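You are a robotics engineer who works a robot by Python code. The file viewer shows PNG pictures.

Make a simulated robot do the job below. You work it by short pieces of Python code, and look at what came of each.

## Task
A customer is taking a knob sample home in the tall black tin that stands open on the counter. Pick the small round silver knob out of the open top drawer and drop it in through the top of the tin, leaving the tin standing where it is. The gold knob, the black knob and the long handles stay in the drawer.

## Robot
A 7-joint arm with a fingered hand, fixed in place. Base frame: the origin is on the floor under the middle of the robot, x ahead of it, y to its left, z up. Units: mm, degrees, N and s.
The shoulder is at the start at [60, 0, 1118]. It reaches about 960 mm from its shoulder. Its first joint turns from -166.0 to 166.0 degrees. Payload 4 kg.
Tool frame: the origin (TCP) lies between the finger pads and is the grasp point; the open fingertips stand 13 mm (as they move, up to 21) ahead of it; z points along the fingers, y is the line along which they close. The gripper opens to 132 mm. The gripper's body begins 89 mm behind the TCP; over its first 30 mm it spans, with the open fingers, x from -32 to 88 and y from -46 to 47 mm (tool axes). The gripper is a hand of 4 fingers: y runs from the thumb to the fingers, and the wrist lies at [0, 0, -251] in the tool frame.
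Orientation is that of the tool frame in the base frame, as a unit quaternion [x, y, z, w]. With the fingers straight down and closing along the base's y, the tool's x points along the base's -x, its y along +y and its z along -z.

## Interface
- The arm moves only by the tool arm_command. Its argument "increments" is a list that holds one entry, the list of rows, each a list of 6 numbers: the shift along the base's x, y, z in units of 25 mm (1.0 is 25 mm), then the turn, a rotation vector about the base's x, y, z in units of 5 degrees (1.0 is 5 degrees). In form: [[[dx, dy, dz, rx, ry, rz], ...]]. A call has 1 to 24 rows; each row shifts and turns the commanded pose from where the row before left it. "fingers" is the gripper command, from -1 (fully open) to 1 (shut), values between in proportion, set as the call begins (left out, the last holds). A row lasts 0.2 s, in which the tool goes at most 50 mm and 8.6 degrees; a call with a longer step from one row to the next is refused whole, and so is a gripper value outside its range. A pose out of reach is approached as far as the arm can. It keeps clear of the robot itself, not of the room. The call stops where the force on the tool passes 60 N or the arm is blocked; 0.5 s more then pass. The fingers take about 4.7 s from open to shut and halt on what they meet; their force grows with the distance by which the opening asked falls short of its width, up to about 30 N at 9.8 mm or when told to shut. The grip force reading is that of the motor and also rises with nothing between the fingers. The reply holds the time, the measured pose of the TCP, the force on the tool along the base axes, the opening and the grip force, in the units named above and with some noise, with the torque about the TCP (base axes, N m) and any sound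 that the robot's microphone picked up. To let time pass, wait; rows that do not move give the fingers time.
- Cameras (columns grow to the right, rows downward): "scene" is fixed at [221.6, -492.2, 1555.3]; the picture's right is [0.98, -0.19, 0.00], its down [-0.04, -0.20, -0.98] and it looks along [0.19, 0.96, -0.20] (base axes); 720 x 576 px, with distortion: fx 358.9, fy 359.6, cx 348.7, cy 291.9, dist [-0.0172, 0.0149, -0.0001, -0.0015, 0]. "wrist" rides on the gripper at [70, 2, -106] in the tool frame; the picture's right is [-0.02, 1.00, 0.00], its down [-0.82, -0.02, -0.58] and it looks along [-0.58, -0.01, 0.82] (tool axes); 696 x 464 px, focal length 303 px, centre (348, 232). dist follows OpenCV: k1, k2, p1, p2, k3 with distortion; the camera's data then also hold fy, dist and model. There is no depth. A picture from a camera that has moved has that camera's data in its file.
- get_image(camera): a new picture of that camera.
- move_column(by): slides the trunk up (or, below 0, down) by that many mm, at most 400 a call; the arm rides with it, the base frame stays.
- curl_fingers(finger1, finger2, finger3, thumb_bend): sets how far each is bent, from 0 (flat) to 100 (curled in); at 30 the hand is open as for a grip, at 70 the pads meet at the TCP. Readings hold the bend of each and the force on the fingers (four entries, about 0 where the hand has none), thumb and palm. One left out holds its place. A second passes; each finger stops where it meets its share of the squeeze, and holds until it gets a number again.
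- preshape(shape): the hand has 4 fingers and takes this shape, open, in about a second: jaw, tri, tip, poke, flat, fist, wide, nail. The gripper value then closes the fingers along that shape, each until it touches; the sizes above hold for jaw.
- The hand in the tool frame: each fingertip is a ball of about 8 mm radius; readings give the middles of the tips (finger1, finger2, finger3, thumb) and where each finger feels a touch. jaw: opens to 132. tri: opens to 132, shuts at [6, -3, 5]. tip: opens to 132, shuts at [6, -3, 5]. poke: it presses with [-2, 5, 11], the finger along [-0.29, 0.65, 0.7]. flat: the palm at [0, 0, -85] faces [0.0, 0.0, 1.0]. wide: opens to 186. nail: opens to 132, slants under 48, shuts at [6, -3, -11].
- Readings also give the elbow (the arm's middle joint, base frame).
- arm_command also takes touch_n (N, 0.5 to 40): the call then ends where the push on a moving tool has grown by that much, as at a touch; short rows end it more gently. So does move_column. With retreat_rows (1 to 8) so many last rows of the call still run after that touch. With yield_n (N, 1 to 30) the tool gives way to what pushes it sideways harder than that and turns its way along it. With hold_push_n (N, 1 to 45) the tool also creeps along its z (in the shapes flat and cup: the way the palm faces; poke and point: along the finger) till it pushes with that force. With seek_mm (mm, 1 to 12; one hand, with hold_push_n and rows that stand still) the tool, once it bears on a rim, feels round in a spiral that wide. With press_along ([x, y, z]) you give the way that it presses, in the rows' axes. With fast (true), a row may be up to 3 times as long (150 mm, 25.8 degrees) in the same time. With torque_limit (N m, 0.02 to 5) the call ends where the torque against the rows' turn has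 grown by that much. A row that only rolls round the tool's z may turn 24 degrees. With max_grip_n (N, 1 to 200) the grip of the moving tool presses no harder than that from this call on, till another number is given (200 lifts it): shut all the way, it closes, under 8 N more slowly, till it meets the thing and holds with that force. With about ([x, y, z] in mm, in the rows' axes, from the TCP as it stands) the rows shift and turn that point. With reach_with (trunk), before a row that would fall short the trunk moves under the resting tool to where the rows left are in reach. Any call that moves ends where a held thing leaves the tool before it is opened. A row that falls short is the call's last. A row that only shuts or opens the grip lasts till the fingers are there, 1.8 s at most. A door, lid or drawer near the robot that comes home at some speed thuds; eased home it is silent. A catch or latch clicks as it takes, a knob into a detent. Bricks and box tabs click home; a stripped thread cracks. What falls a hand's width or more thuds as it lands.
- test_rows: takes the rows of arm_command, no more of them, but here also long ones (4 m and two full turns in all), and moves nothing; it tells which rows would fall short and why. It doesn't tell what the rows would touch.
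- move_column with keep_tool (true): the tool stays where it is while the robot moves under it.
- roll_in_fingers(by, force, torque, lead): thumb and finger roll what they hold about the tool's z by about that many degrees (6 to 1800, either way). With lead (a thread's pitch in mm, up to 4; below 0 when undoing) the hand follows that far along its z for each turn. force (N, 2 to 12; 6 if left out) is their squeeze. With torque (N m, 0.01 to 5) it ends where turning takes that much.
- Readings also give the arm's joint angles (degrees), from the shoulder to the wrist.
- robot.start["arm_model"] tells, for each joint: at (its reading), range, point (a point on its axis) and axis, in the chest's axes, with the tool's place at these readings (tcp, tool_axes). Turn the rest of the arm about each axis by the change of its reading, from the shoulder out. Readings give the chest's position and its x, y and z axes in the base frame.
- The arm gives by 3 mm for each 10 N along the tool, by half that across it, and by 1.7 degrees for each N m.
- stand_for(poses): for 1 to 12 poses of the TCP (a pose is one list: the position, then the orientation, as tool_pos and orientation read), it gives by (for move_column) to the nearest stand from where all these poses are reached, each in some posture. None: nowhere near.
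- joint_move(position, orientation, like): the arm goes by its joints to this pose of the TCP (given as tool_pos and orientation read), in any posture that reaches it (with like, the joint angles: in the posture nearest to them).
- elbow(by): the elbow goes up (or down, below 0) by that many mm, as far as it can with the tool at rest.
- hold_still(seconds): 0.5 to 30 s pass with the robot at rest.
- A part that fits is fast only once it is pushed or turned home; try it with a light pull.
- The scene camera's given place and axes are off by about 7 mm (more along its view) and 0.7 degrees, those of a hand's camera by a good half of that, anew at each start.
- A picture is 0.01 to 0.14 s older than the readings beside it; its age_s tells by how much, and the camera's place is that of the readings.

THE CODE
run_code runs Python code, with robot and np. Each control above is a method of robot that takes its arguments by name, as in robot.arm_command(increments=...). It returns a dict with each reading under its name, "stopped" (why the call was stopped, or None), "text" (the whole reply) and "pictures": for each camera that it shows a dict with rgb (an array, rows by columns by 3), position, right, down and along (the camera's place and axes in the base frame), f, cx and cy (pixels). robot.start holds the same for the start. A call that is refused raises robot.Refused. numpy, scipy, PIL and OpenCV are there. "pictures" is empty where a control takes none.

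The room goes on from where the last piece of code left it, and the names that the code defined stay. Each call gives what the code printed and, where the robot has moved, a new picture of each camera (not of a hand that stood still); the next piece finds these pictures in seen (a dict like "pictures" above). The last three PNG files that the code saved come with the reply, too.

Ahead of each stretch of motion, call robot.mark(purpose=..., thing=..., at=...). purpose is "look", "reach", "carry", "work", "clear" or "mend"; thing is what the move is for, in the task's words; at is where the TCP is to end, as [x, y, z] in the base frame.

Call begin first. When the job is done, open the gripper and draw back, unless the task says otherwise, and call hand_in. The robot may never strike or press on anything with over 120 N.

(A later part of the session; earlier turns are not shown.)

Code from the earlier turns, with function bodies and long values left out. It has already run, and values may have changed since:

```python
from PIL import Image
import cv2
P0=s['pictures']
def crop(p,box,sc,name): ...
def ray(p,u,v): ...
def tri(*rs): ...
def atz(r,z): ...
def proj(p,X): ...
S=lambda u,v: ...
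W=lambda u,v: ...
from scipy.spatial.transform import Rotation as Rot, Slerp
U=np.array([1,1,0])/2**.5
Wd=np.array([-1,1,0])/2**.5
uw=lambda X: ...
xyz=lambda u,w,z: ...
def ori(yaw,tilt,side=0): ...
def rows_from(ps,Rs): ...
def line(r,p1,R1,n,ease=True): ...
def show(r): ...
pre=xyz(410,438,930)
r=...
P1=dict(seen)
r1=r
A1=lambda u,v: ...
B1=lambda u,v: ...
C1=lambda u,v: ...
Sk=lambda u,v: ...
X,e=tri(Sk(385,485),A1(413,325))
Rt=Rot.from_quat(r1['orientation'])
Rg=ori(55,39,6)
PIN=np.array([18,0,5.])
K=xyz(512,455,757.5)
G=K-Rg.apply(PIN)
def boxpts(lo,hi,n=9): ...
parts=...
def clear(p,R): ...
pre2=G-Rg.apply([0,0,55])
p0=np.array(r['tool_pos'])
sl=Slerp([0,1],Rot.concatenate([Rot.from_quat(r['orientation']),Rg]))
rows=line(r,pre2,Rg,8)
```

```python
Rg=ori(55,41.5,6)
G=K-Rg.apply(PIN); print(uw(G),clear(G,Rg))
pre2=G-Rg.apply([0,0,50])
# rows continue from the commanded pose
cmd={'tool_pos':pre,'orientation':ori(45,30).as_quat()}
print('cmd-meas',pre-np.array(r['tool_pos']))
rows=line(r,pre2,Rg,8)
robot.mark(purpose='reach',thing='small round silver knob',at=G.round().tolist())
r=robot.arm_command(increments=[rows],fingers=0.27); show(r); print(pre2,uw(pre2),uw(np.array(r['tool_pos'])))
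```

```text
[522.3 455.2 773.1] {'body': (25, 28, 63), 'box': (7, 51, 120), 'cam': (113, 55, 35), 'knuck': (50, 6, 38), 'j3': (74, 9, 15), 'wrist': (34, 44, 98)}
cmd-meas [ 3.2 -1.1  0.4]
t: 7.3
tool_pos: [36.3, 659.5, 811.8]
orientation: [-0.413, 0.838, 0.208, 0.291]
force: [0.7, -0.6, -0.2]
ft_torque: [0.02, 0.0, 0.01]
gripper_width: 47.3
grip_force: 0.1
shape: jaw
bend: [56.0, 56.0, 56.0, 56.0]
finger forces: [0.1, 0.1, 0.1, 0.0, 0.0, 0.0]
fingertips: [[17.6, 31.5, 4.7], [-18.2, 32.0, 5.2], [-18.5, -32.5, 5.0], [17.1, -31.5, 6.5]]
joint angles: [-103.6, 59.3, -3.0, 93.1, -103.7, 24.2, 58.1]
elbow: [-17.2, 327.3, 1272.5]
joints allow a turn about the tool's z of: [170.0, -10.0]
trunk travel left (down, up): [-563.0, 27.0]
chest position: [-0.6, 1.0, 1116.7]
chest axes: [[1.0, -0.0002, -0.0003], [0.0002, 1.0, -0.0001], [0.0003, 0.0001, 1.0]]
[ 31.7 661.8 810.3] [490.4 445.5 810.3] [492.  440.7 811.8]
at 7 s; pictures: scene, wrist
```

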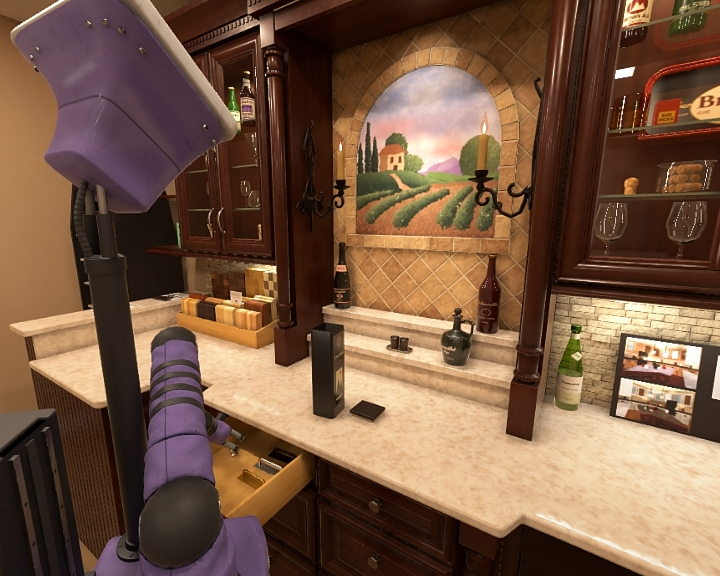

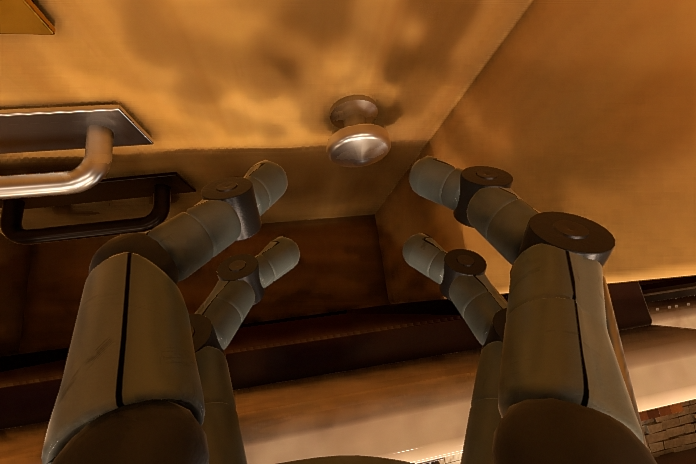

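```python
P2=dict(seen); r2=r
print({k:(np.round(v,4).tolist() if k!='model' else v) for k,v in P2['wrist'].items() if k!='rgb'})
crop(P2['wrist'],(315,85,405,175),10,'a.png')
crop(P2['wrist'],(0,0,220,220),4,'b.png')
crop(P2['scene'],(190,390,280,480),10,'c.png')
print(np.degrees((Rg*Rot.from_quat(r['orientation']).inv()).as_rotvec()))
for q in [(513.5,456,744),(513.5,456,765),(513.5,456,774)]: print((proj(P2['wrist'],xyz(*q))+.5-[315,85])*10)
for q in [(504.5,346.6,746.5),(532.9,348.3,746.5),(466,347.8,746.3)]: print((proj(P2['wrist'],xyz(*q))+.5)*4)
```

```text
{'position': [-33.8, 558.9, 845.4], 'right': [-0.7997, 0.5876, 0.1231], 'down': [0.2344, 0.1168, 0.9651], 'along': [0.5527, 0.8006, -0.2311], 'f': 302.7, 'cx': 348.0, 'cy': 232.0, 'age_s': 0.043}
[-0.1 -0.2  0.2]
[378.5 278.3]
[428.4 623. ]
[450.7 777.2]
[485.3 434.3]
[617.5 567.5]
[239.2 136.6]
at 7 s; pictures: a.png, b.png, c.png
```

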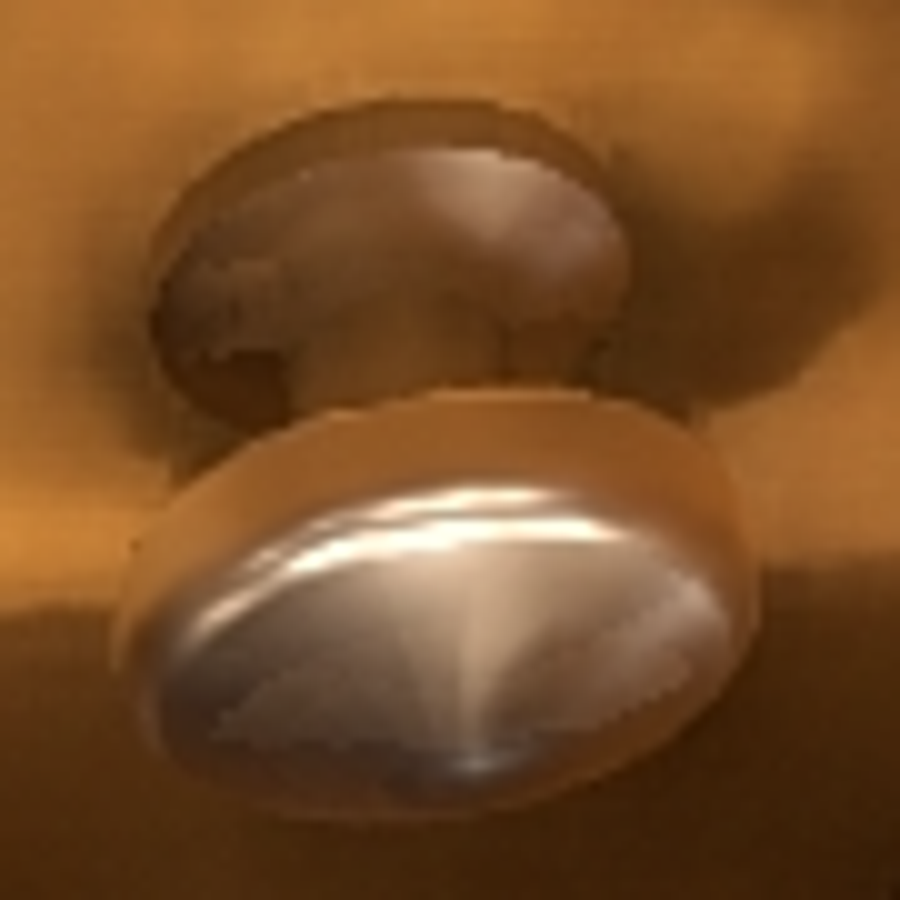

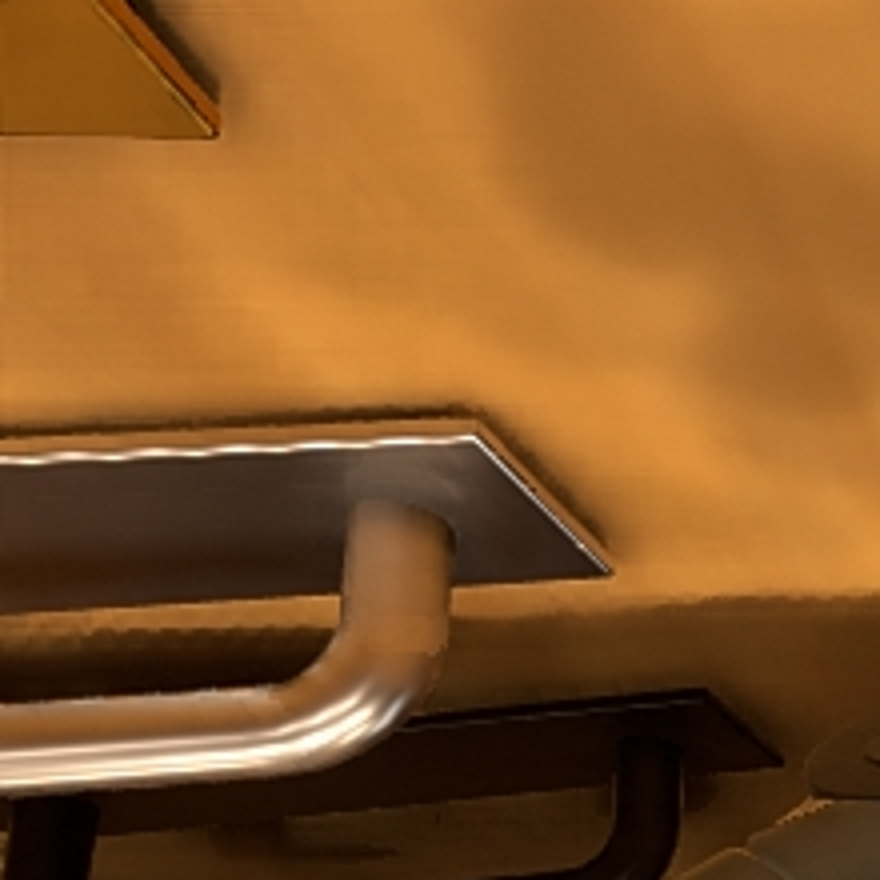

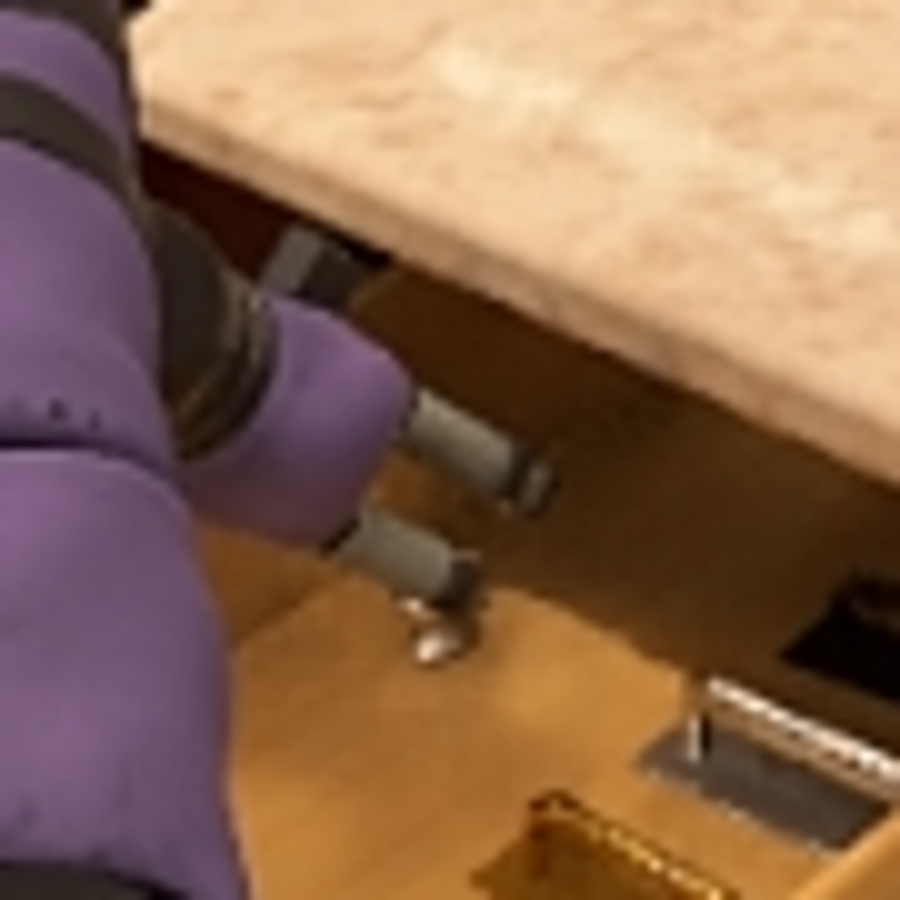

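```python
A2=lambda u,v: ray(P2['wrist'],315+u/10-.5,85+v/10-.5)
for n,a,b in [('base',(413,325),(390,272)),('head',(420,535),(438,606)),('apex',(432,640),(472,765))]:
    X,e=tri(A1(*a),A2(*b)); print(n,uw(X),e)
B2=lambda u,v: ray(P2['wrist'],u/4-.5,v/4-.5)
for a,b in [((846,403),(474,437)),((885,488),(610,574)),((795,252),(215,135))]:
    X,e=tri(B1(*a),B2(*b)); print('plate',uw(X),e)
for a in [(20,428),(240,390),(470,351)]:
    o,d=ray(P2['wrist'],*a); print('edge',[uw(o+d*(u-o@U)/(d@U)) for u in (510,520)])
for a in [(533,0),(375,214)]: print('wall',uw(atz(ray(P2['wrist'],*a),744)))
Rt=Rot.from_quat(r['orientation'])
print([proj(P2['wrist'],Rt.apply(t)+r['tool_pos']) for t in [(18,31.8,5),(-18,31.8,5),(-18,-31.8,5),(18,-31.8,5)]])
crop(P2['wrist'],(230,130,480,290),4,'a.png')
```

```text
base [515.  456.8 742.8] [0.3, 0.3]
head [513.9 456.5 764. ] [0.3, 0.3]
apex [514.1 457.  773.3] [0.4, 0.4]
plate [503.6 346.7 747.9] [0.7, 0.7]
plate [529.6 349.2 749.6] [0.3, 0.3]
plate [462.6 349.3 750.4] [0.6, 0.6]
edge [array([510. , 317.1, 873.6]), array([520. , 309.7, 875.6])]
edge [array([510. , 392.6, 873.2]), array([520. , 390.7, 875.2])]
edge [array([510. , 494.2, 873. ]), array([520. , 499.6, 875. ])]
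wall [447.7 514.  744. ]
wall [710.7 516.9 744. ]
[array([424.2, 175.5]), array([414.9, 247. ]), array([278.9, 249.5]), array([264.9, 179. ])]
at 7 s; pictures: a.png
```

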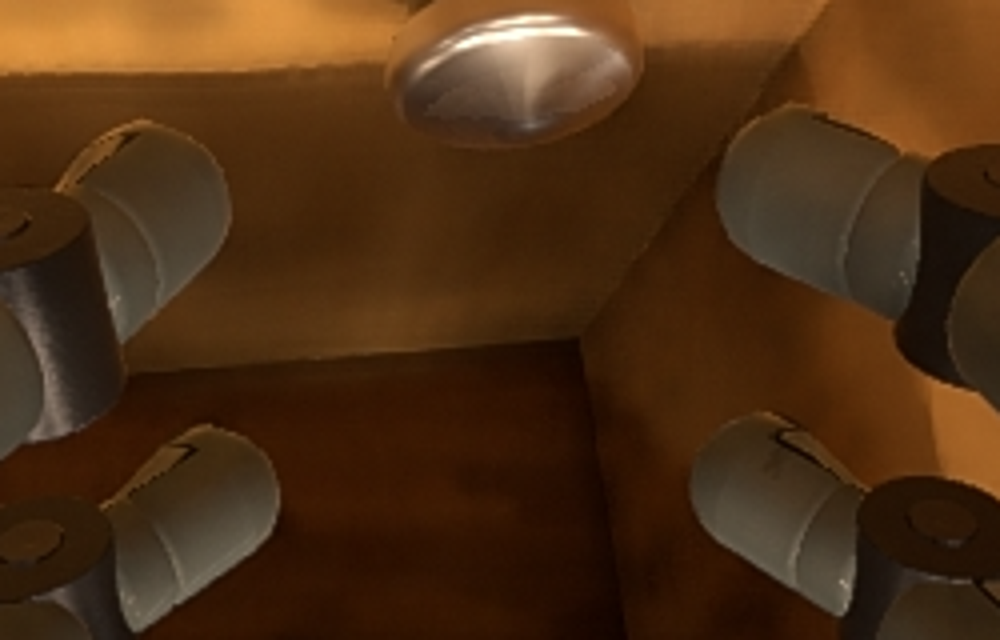

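```python
K=xyz(513,455.2,757.2)
G=K-Rg.apply(PIN)
rows=line(r,G,Rg,8)
r=robot.arm_command(increments=[rows],touch_n=4); show(r)
print(uw(Rot.from_quat(r['orientation']).apply(PIN)+r['tool_pos']))
```

```text
t: 10.0
tool_pos: [47.7, 694.7, 771.5]
orientation: [-0.416, 0.836, 0.208, 0.29]
force: [-0.8, 0.9, 0.3]
ft_torque: [0.02, -0.01, -0.03]
gripper_width: 47.3
grip_force: 0.1
shape: jaw
bend: [56.0, 56.0, 56.0, 56.0]
finger forces: [0.0, 0.0, 0.1, 0.0, 0.3, 0.0]
fingertips: [[17.6, 31.5, 4.7], [-18.2, 32.0, 5.2], [-18.5, -32.5, 5.0], [17.1, -31.5, 6.5]]
touch: [-, -, -, [22.7, -34.7, 13.2]]
joint angles: [-101.5, 67.2, -3.1, 82.8, -100.8, 22.4, 53.0]
elbow: [-11.4, 348.8, 1223.8]
joints allow a turn about the tool's z of: [170.0, -30.0]
trunk travel left (down, up): [-563.0, 27.0]
chest position: [-1.0, 1.0, 1116.7]
chest axes: [[1.0, 0.0001, 0.0], [-0.0001, 1.0, -0.0001], [0.0, 0.0001, 1.0]]
[514.6 457.3 755.9]
at 10 s; pictures: scene, wrist
```

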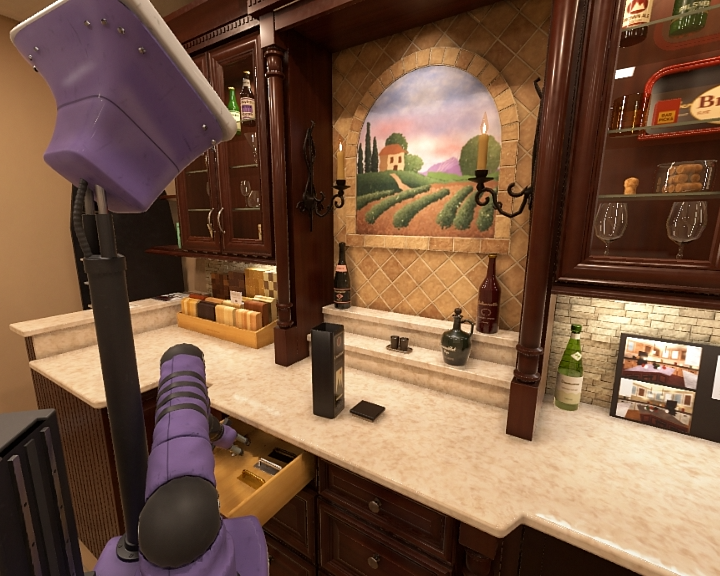

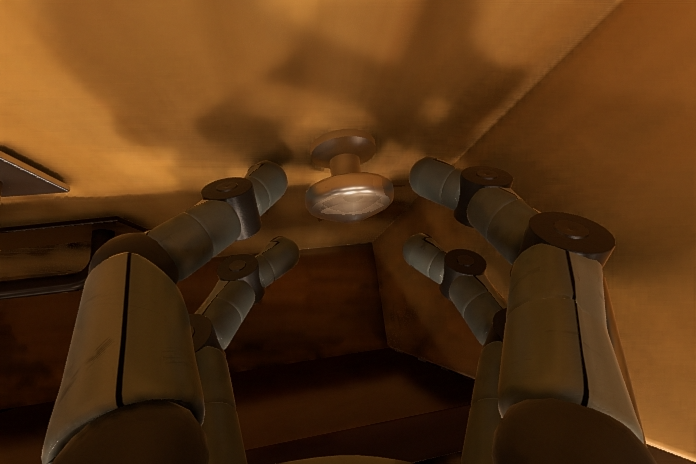

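```python
P3=dict(seen)
Rt=Rot.from_quat(r['orientation'])
Xb=atz(ray(P3['wrist'],342,148),744.5); Xh,e=tri(A1(420,535),ray(P3['wrist'],349,196))
print(uw(Xb),uw(Xh),e, 'by size',32.8*302.7/89.5, (Xh-P3['wrist']['position'])@P3['wrist']['along'])
pin=uw(Rt.apply(PIN)+r['tool_pos'])
if abs(uw(Xh)[0]-pin[0])<3:
    r=robot.arm_command(increments=[[[0,0,0,0,0,0]]*3],fingers=1,max_grip_n=12); show(r)
```

```text
[513.4 456.  744.5] [512.7 456.1 765.5] [0.0, 0.0] by size 110.93363128491619 116.63729714696343
t: 12.9
tool_pos: [47.7, 694.6, 771.1]
orientation: [-0.416, 0.837, 0.208, 0.289]
force: [0.1, -0.5, 0.8]
mean force: [0.02, 0.05, -0.05]
ft_torque: [-0.01, -0.02, -0.03]
gripper_width: 14.2
grip_force: 7.4
shape: jaw
bend: [62.0, 71.0, 71.0, 64.0]
finger forces: [6.2, 0.0, 0.0, 0.0, 6.2, 0.1]
fingertips: [[17.7, 21.3, 5.1], [-17.4, 5.7, 4.7], [-18.4, -5.8, 4.3], [18.3, -18.1, 5.5]]
touch: [[18.1, 16.2, 3.8], -, -, [17.7, -16.5, 1.1]]
joint angles: [-101.5, 67.3, -3.1, 82.8, -101.0, 22.3, 53.2]
elbow: [-11.4, 348.8, 1223.8]
joints allow a turn about the tool's z of: [170.0, -30.0]
trunk travel left (down, up): [-563.0, 27.0]
chest position: [-1.0, 1.0, 1116.7]
chest axes: [[1.0, 0.0001, 0.0], [-0.0001, 1.0, -0.0002], [0.0, 0.0002, 1.0]]
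at 13 s; pictures: scene, wrist
```

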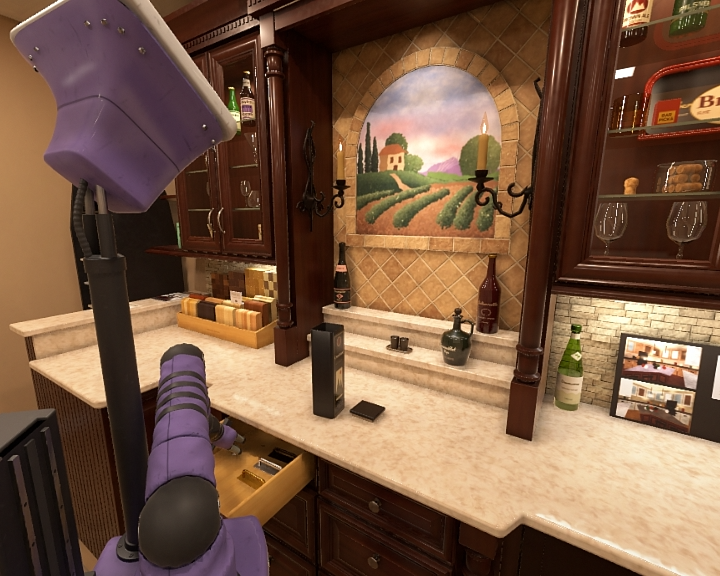

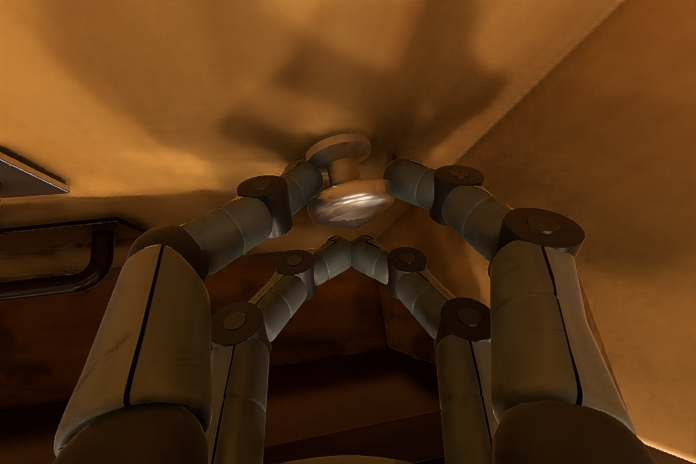

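```python
P4=dict(seen)
im=Image.fromarray(np.clip(P4['wrist']['rgb'].astype(float)*1.8,0,255).astype('uint8')).crop((260,110,440,290)).resize((900,900),Image.BICUBIC); im.save('a.png')
from scipy.interpolate import CubicSpline, PchipInterpolator
Rr=ori(55,35,0)
p0=np.array(r['tool_pos']);Ra=Rot.from_quat(r['orientation'])
E=xyz(655,172,1288)-Rr.apply(PIN)
wp=np.array([p0,p0+xyz(-28,-10,34),xyz(452,425,870),xyz(452,365,1020),xyz(505,275,1190),xyz(590,205,1290),E])
sarc=np.r_[0,np.cumsum(np.linalg.norm(np.diff(wp,axis=0),axis=1))]
cs=CubicSpline(sarc,wp,bc_type='natural')
t=np.linspace(0,1,25); e=0.85*(3*t*t-2*t**3)+0.15*t
ps=cs(e*sarc[-1]); sl=Slerp([0,1],Rot.concatenate([Ra,Rr]))
k=np.clip((e*sarc[-1]-60)/(sarc[-1]-60),0,1); Rs=[sl(x) for x in k]
for p,R in zip(ps,Rs): print(uw(p),min(v[0] for v in clear(p,R).values()),min(v[1] for v in clear(p,R).values()))
rows=rows_from(ps,Rs); print(max(np.linalg.norm(x[:3]) for x in rows)*25)
print(robot.test_rows(increments=[rows])['text'])
```

```text
[524.9 457.4 771.1] 6 4
[520.2 455.8 776.8] 6 6
[511.9 452.9 786.9] 11 9
[500.2 448.7 801.1] 23 14
[485.5 443.  819. ] 31 21
[469.  435.6 840.5] 31 30
[453.7 426.4 866.2] 34 42
[443.7 415.2 896.6] 44 66
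[440.4 402.  931.1] 60 100
[442.9 387.  968.7] 86 139
[ 449.5  370.5 1007.7] 112 180
[ 457.7  352.9 1046.1] 139 222
[ 466.9  334.4 1083.4] 169 263
[ 477.4  315.2 1119.4] 200 304
[ 489.8  295.7 1154.4] 232 344
[ 504.2  276.  1188.4] 265 383
[ 520.9  256.6 1220.9] 297 421
[ 540.   238.3 1249.5] 326 455
[ 561.2  222.  1272. ] 349 482
[ 584.   208.1 1287.2] 364 502
[ 607.1  197.  1295.6] 373 515
[ 628.5  188.2 1299.4] 377 523
[ 646.3  181.5 1301.2] 379 528
[ 659.3  176.7 1302. ] 380 531
[ 666.7  174.1 1302.4] 381 533
43.11588043101154
every row is in reach
fingertips at the last pose, as now bent (base frame): [[324.0, 596.0, 1288.0], [353.0, 611.0, 1310.0], [362.0, 604.0, 1310.0], [356.0, 573.0, 1288.0]]
at 13 s; pictures: scene, wrist, a.png
```

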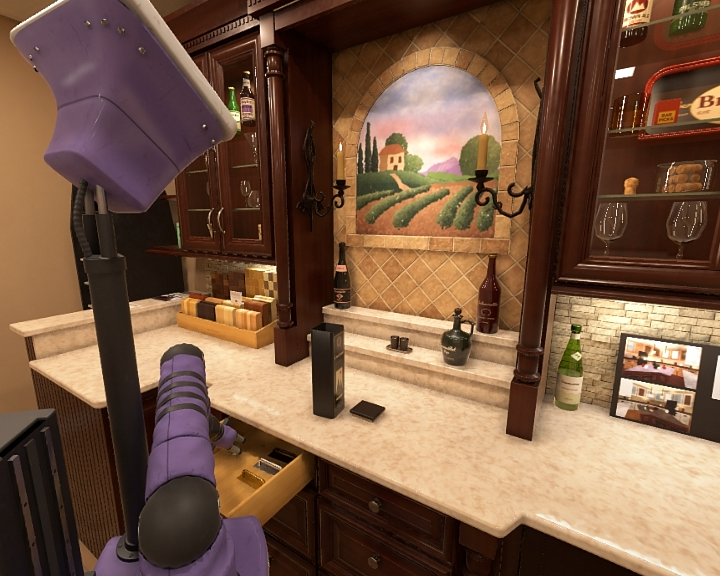

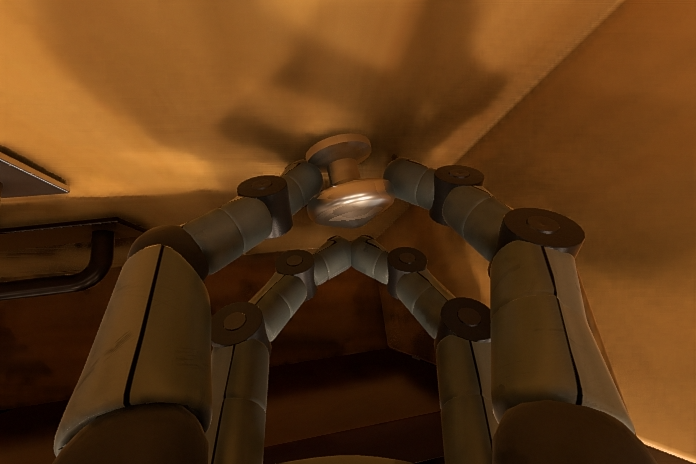

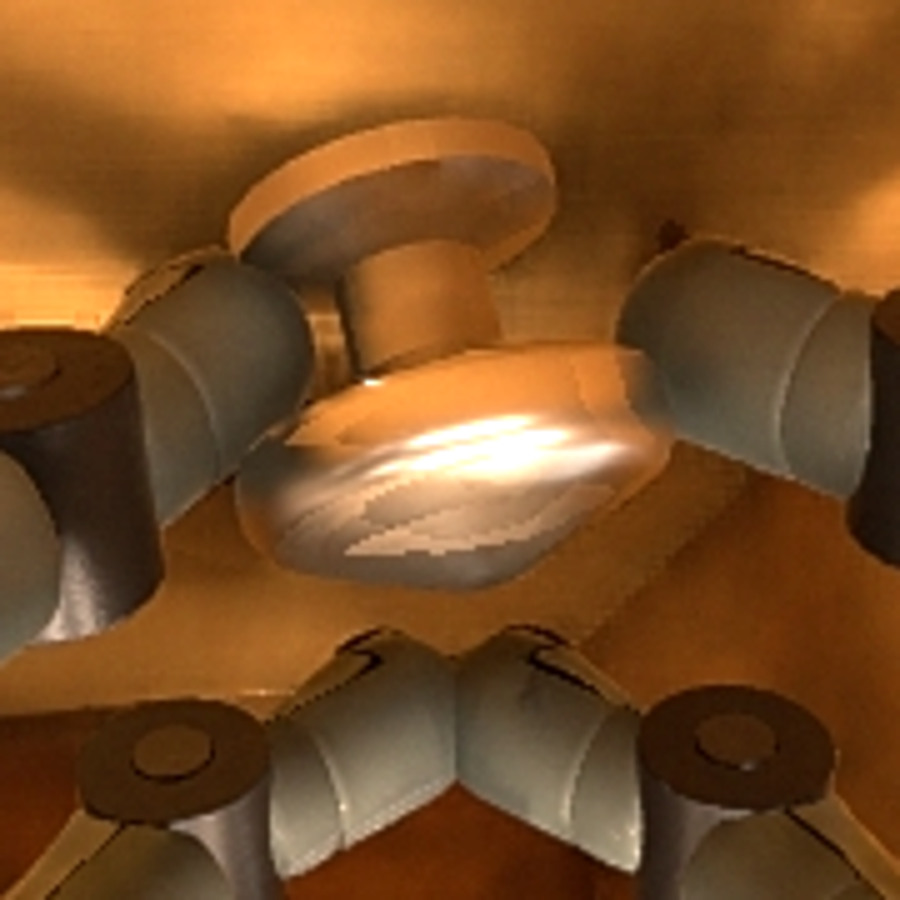

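```python
robot.mark(purpose='carry',thing='small round silver knob',at=(np.array([367,607,1230])-Rr.apply(PIN)).round().tolist())
r=robot.arm_command(increments=[rows]); show(r)
```

```text
t: 18.4
tool_pos: [347.2, 593.7, 1304.3]
orientation: [-0.44, 0.845, 0.139, 0.268]
force: [0.3, 0.6, -0.5]
ft_torque: [0.01, -0.01, -0.03]
gripper_width: 0.0
grip_force: 12.4
shape: jaw
bend: [71.0, 71.0, 71.0, 71.0]
finger forces: [0.0, 0.0, 0.0, 0.0, 0.9, 0.0]
fingertips: [[18.4, 4.7, 3.7], [-17.9, 6.3, 5.4], [-18.8, -5.5, 5.1], [19.4, -6.5, 3.9]]
touch: [-, -, -, [14.3, -11.8, -15.5]]
joint angles: [-57.2, 26.0, 16.5, 58.2, -17.7, 63.0, -71.8]
elbow: [153.6, 166.8, 1433.7]
joints allow a turn about the tool's z of: [260.0, -110.0]
trunk travel left (down, up): [-563.0, 27.0]
chest position: [-0.9, 1.0, 1116.8]
chest axes: [[1.0, 0.0001, -0.0002], [-0.0001, 1.0, -0.0002], [0.0002, 0.0002, 1.0]]
at 18 s; pictures: scene, wrist
```

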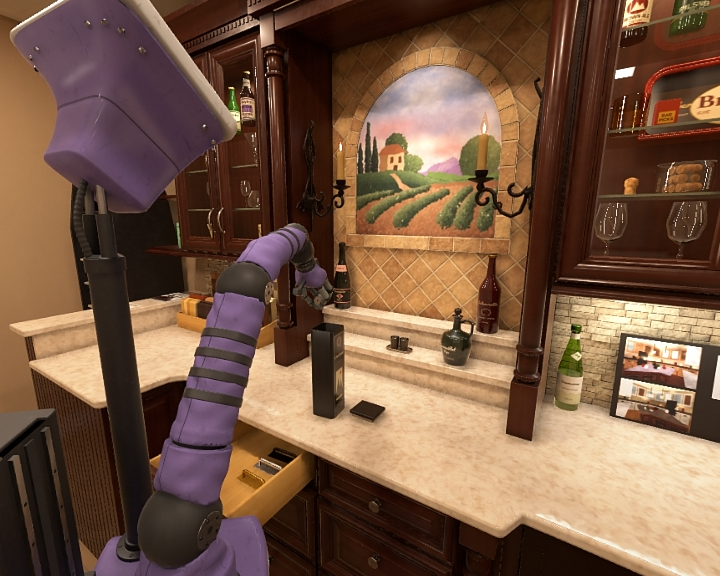

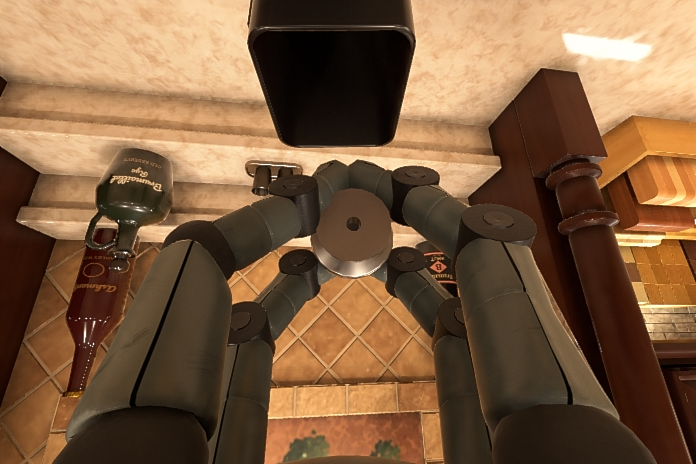

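```python
P5=dict(seen); r5=r
print({k:(np.round(v,4).tolist() if k!='model' else v) for k,v in P5['wrist'].items() if k!='rgb'})
g=(255*(P5['wrist']['rgb']/255.)**0.6).astype('uint8')
Image.fromarray(g).crop((230,0,430,170)).resize((1000,850),Image.BICUBIC).save('a.png')
Image.fromarray(g).crop((270,145,440,315)).resize((1020,1020),Image.BICUBIC).save('b.png')
g=(255*(P5['scene']['rgb']/255.)**0.7).astype('uint8')
Image.fromarray(g).crop((280,255,370,345)).resize((900,900),Image.BICUBIC).save('c.png')
```

```text
{'position': [276.9, 496.7, 1349.4], 'right': [-0.8073, 0.59, 0.0123], 'down': [0.2075, 0.2644, 0.9418], 'along': [0.5523, 0.7629, -0.3358], 'f': 302.7, 'cx': 348.0, 'cy': 232.0, 'age_s': 0.033}
at 18 s; pictures: a.png, b.png, c.png
```

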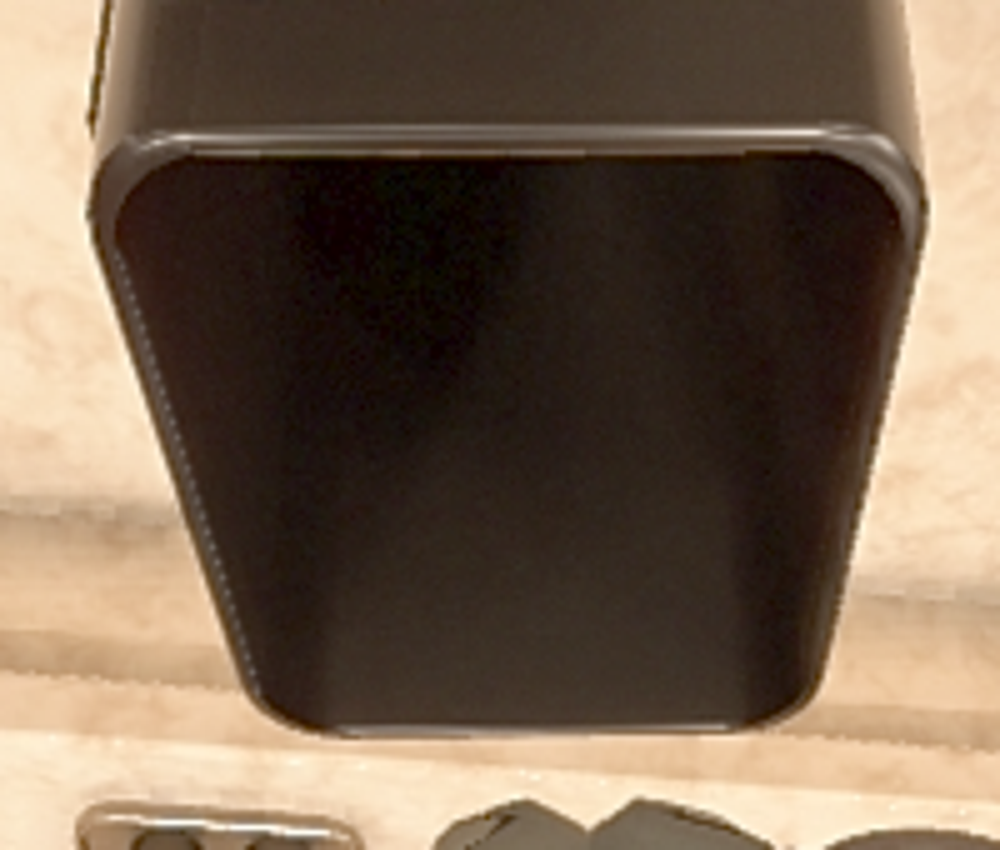

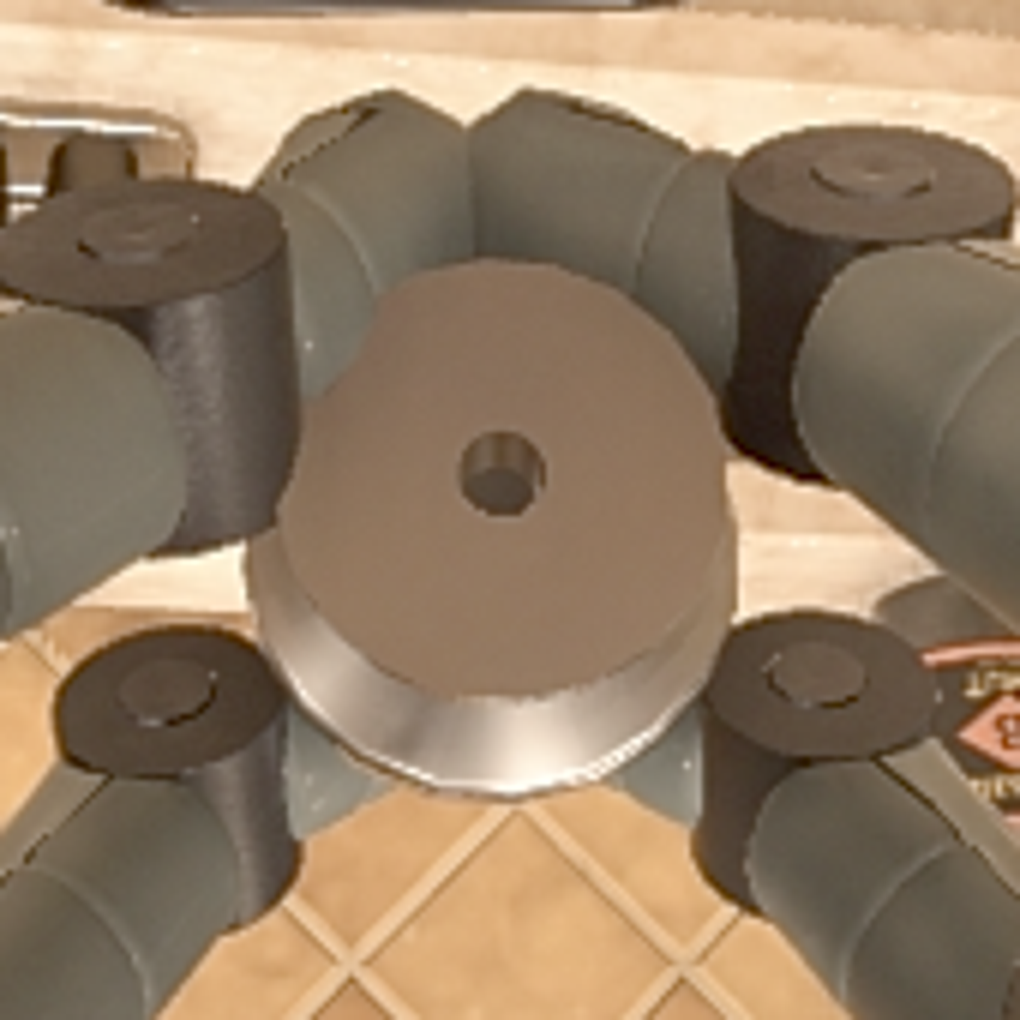

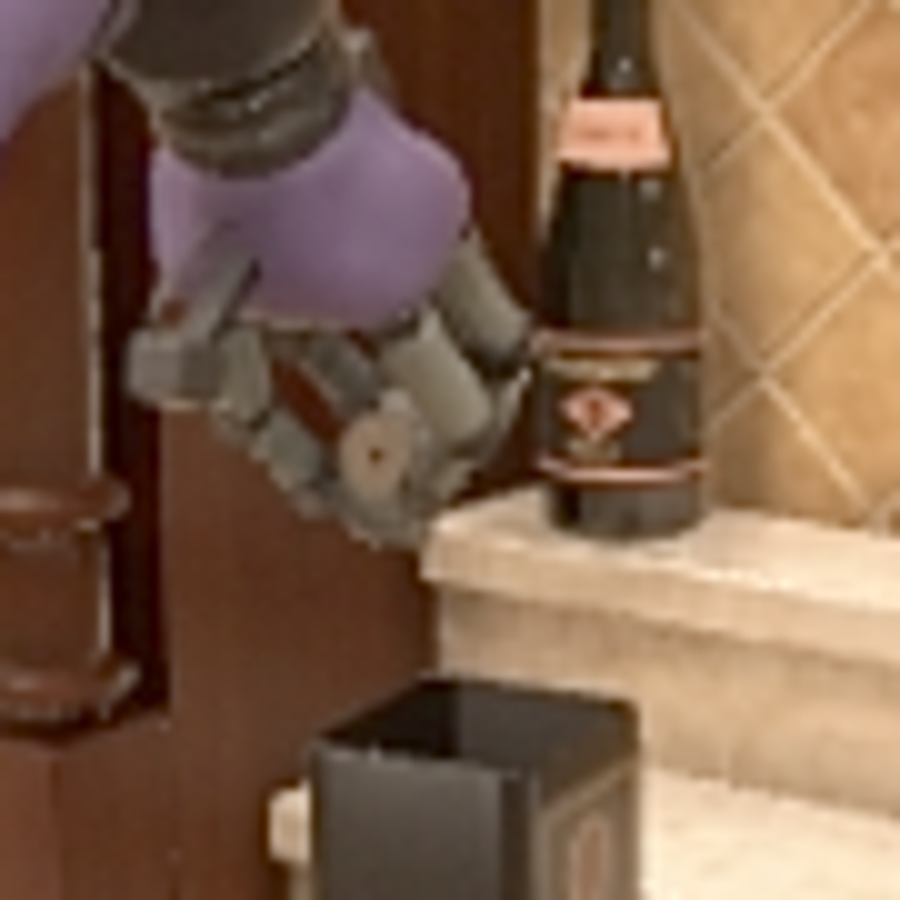

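```python
A5=lambda u,v: ray(P5['wrist'],230+u/5-.5,v/5-.5)
C5=lambda u,v: ray(P5['scene'],280+u/10-.5,255+v/10-.5)
cor=[(60,135),(945,128),(812,735),(265,740)]
for z in (1200,1205,1210,1215,1220):
    c=np.array([atz(A5(*a),z) for a in cor]); m=c.mean(0)
    print(z,m,np.linalg.norm(c-np.roll(c,1,0),axis=1),(proj(P5['scene'],m)+.5-[280,255])*10)
print('scene mouth centre seen at ~ (474,720)')
Rt=Rot.from_quat(r['orientation'])
for n,(u,v),dpx,D in [('base',(502,473),450/6,26.7),('head',(492,558),492/6,33)]:
    o,d=ray(P5['wrist'],270+u/6-.5,145+v/6-.5); X=o+d*D*302.7/dpx
    print(n,X,Rt.inv().apply(X-r['tool_pos']),(proj(P5['scene'],X)+.5-[280,255])*10)
print('base seen at (376,455)')
```

```text
1200 [ 376.9  621.6 1200. ] [101.8  89.3 101.9  89.9] [504.5 738. ]
1205 [ 373.6  617.4 1205. ] [98.4 86.3 98.5 86.9] [496.  727.7]
1210 [ 370.2  613.2 1210. ] [95.  83.3 95.1 83.9] [487.3 717.2]
1215 [ 366.9  609.  1215. ] [91.6 80.3 91.7 80.9] [478.6 706.7]
1220 [ 363.5  604.9 1220. ] [88.2 77.3 88.3 77.8] [469.8 696. ]
scene mouth centre seen at ~ (474,720)
base [ 334.3  579.1 1310.3] [ 12.3   2.2 -16.1] [382.4 441.9]
head [ 343.5  591.  1310.6] [-0.1  1.5 -7.6] [407.9 431.4]
base seen at (376,455)
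at 18 s; pictures: none, as the robot has not moved
```

```python
Rr=ori(55,27,0)
d55=np.array([np.cos(np.radians(55)),np.sin(np.radians(55)),0])
T=np.array([367.3,608.7,1241])+4*d55
rows=line(r,T,Rr,8)
t=robot.test_rows(increments=[rows])['text'];print(t)
if t.startswith('every row'):
    robot.mark(purpose='carry',thing='small round silver knob',at=T.round().tolist())
    r=robot.arm_command(increments=[rows]); show(r); print(T)
```

```text
every row is in reach
fingertips at the last pose, as now bent (base frame): [[358.0, 603.0, 1228.0], [376.0, 630.0, 1243.0], [385.0, 624.0, 1243.0], [366.0, 596.0, 1227.0]]
t: 21.0
tool_pos: [371.4, 612.1, 1240.0]
orientation: [-0.451, 0.861, 0.106, 0.21]
force: [0.0, -0.2, -0.4]
ft_torque: [0.0, -0.03, 0.0]
gripper_width: 0.0
grip_force: 12.0
shape: jaw
bend: [71.0, 71.0, 71.0, 71.0]
finger forces: [0.1, 0.0, 0.0, 0.0, 0.9, 0.0]
fingertips: [[18.4, 4.7, 3.7], [-17.9, 6.3, 5.4], [-18.8, -5.5, 5.1], [19.4, -6.5, 3.9]]
touch: [-, -, -, [13.4, -11.1, -15.9]]
joint angles: [-57.4, 36.7, 16.7, 48.4, -17.4, 69.8, -74.5]
elbow: [182.7, 214.9, 1392.6]
joints allow a turn about the tool's z of: [260.0, -100.0]
trunk travel left (down, up): [-563.0, 27.0]
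chest position: [-1.0, 0.9, 1116.8]
chest axes: [[1.0, 0.0001, -0.0001], [-0.0001, 1.0, -0.0001], [0.0001, 0.0001, 1.0]]
[ 369.6  612.  1241. ]
at 21 s; pictures: scene, wrist
```

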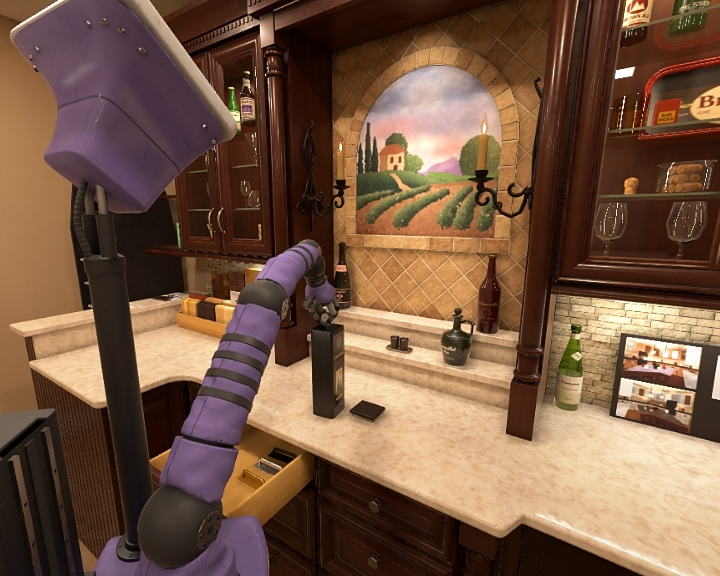

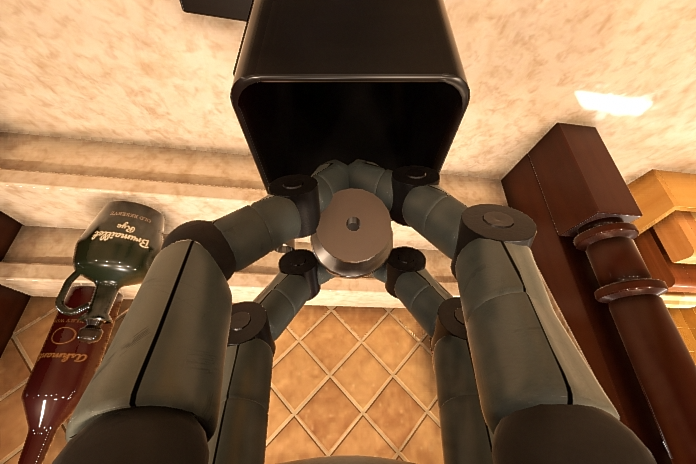

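```python
P6=dict(seen)
im=np.ascontiguousarray((255*(P6['wrist']['rgb']/255.)**0.6).astype('uint8'))
c=np.array([atz(A5(*a),1215) for a in cor])
cv2.polylines(im,[np.array([proj(P6['wrist'],x) for x in c]).round().astype(np.int32)],True,(0,255,0),1)
Rt=Rot.from_quat(r['orientation']); com=Rt.apply([3,1.5,-10])+r['tool_pos']; print(com,c.mean(0))
cv2.circle(im,tuple(int(v) for v in proj(P6['wrist'],[com[0],com[1],1215]).round()),3,(255,0,0),-1)
Image.fromarray(im).crop((200,40,500,300)).resize((900,780),Image.BICUBIC).save('a.png')
g=(255*(P6['scene']['rgb']/255.)**0.7).astype('uint8')
Image.fromarray(g).crop((280,265,370,355)).resize((900,900),Image.BICUBIC).save('c.png')
```

```text
[ 366.   607.  1247.5] [ 366.9  609.  1215. ]
at 21 s; pictures: a.png, c.png
```

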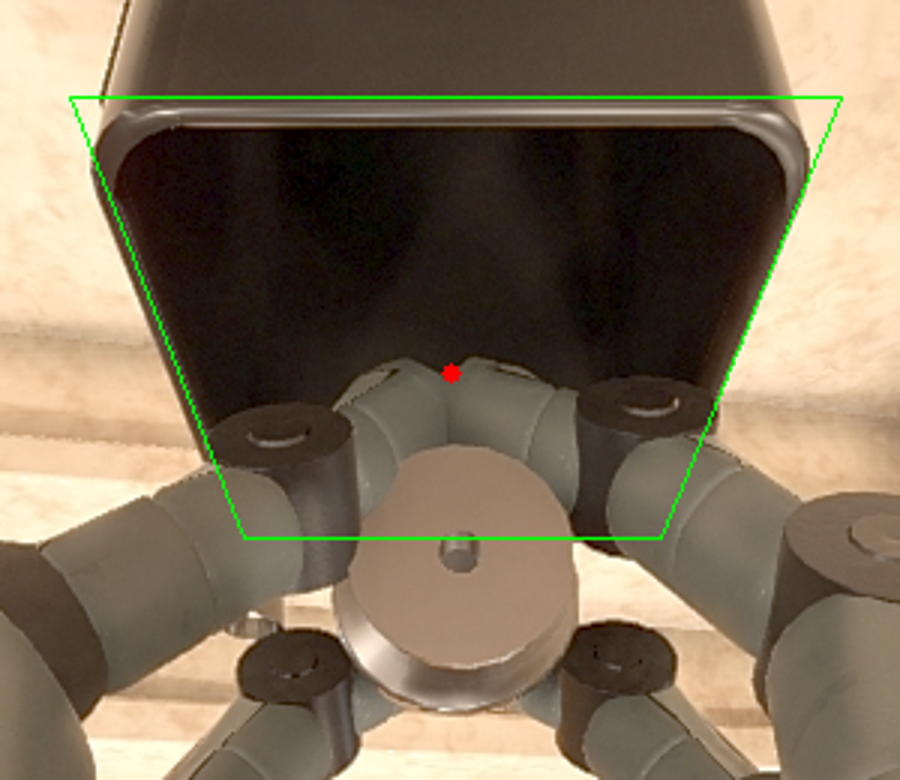

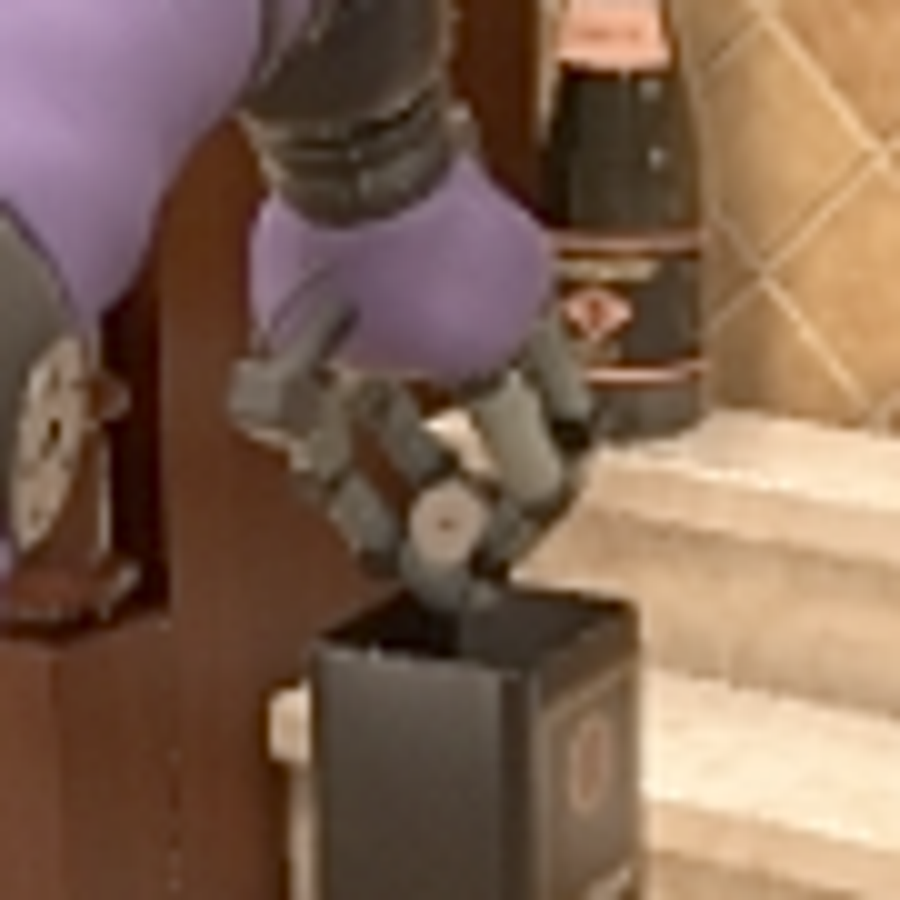

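```python
robot.mark(purpose='clear',thing='small round silver knob',at=np.round(r['tool_pos']).tolist())
r=robot.arm_command(increments=[[[0,0,0,0,0,0]]*2],fingers=0.27); show(r)
```

```text
t: 22.8
tool_pos: [371.6, 612.3, 1239.7]
orientation: [-0.451, 0.861, 0.106, 0.21]
force: [0.7, -0.2, -1.1]
mean force: [-0.14, 0.08, -0.29]
ft_torque: [-0.01, 0.0, -0.02]
gripper_width: 48.9
grip_force: 0.0
shape: jaw
bend: [55.0, 55.0, 55.0, 55.0]
finger forces: [0.1, 0.1, 0.0, 0.0, 0.0, 0.0]
fingertips: [[18.7, 32.9, 4.5], [-17.8, 32.4, 4.9], [-17.3, -32.0, 4.6], [18.9, -31.8, 5.7]]
joint angles: [-57.4, 36.7, 16.7, 48.3, -17.4, 69.8, -74.6]
elbow: [182.7, 214.9, 1392.6]
joints allow a turn about the tool's z of: [260.0, -100.0]
trunk travel left (down, up): [-563.0, 27.0]
chest position: [-0.9, 1.0, 1116.8]
chest axes: [[1.0, 0.0001, -0.0001], [-0.0001, 1.0, -0.0001], [0.0001, 0.0001, 1.0]]
heard: thud, thud
at 23 s; pictures: scene, wrist
```

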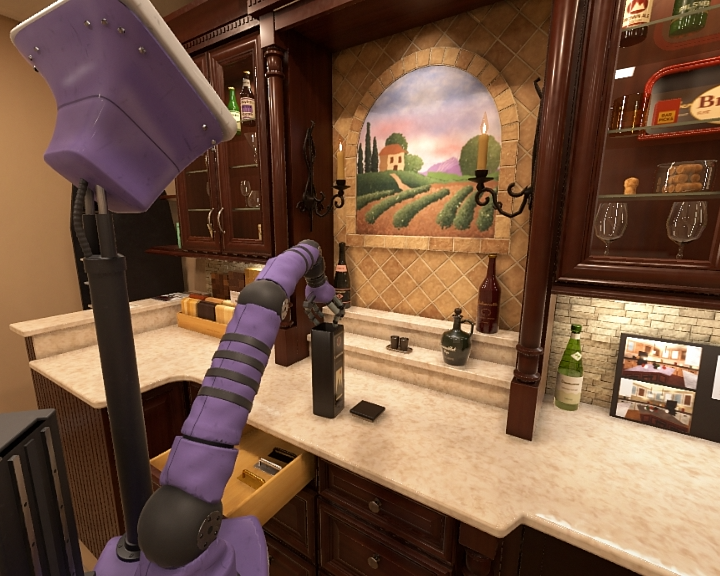

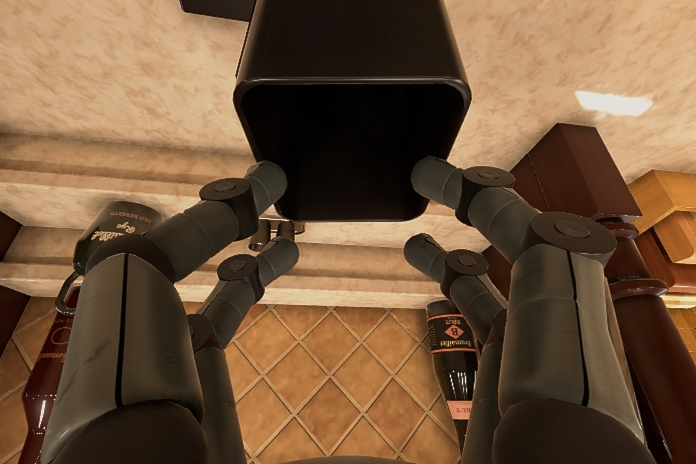

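```python
B=np.array(r['tool_pos'])-130*d55+np.array([0,0,140])
rows=line(r,B,Rr,12)
t=robot.test_rows(increments=[rows])['text'];print(t)
if t.startswith('every row'):
    robot.mark(purpose='clear',thing='tall black tin',at=B.round().tolist())
    r=robot.arm_command(increments=[rows],fingers=-1); show(r)
    p=robot.get_image(camera='scene')['pictures']['scene']
    crop(p,(190,300,450,540),4,'a.png')
    crop(P0['scene'],(190,300,450,540),4,'b.png')
```

```text
every row is in reach
fingertips at the last pose, as now bent (base frame): [[261.0, 512.0, 1367.0], [280.0, 539.0, 1383.0], [332.0, 502.0, 1383.0], [313.0, 475.0, 1366.0]]
t: 25.8
tool_pos: [294.5, 504.7, 1379.3]
orientation: [-0.447, 0.864, 0.105, 0.206]
force: [0.2, 0.3, 0.3]
ft_torque: [0.0, 0.0, 0.01]
gripper_width: 131.9
grip_force: 0.0
shape: jaw
bend: [30.0, 30.0, 30.0, 30.0]
finger forces: [0.1, 0.0, 0.0, 0.0, 0.0, 0.0]
fingertips: [[17.7, 74.2, 5.4], [-18.1, 74.2, 4.8], [-18.1, -74.0, 5.5], [19.2, -73.9, 5.2]]
joint angles: [-55.9, 18.1, 19.1, 53.3, -14.0, 84.0, -73.6]
elbow: [133.5, 131.4, 1456.9]
joints allow a turn about the tool's z of: [250.0, -100.0]
trunk travel left (down, up): [-563.0, 27.0]
chest position: [-1.0, 0.8, 1116.8]
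chest axes: [[1.0, 0.0001, -0.0001], [-0.0001, 1.0, 0.0], [0.0001, 0.0, 1.0]]
at 26 s; pictures: scene, wrist, a.png, b.png
```

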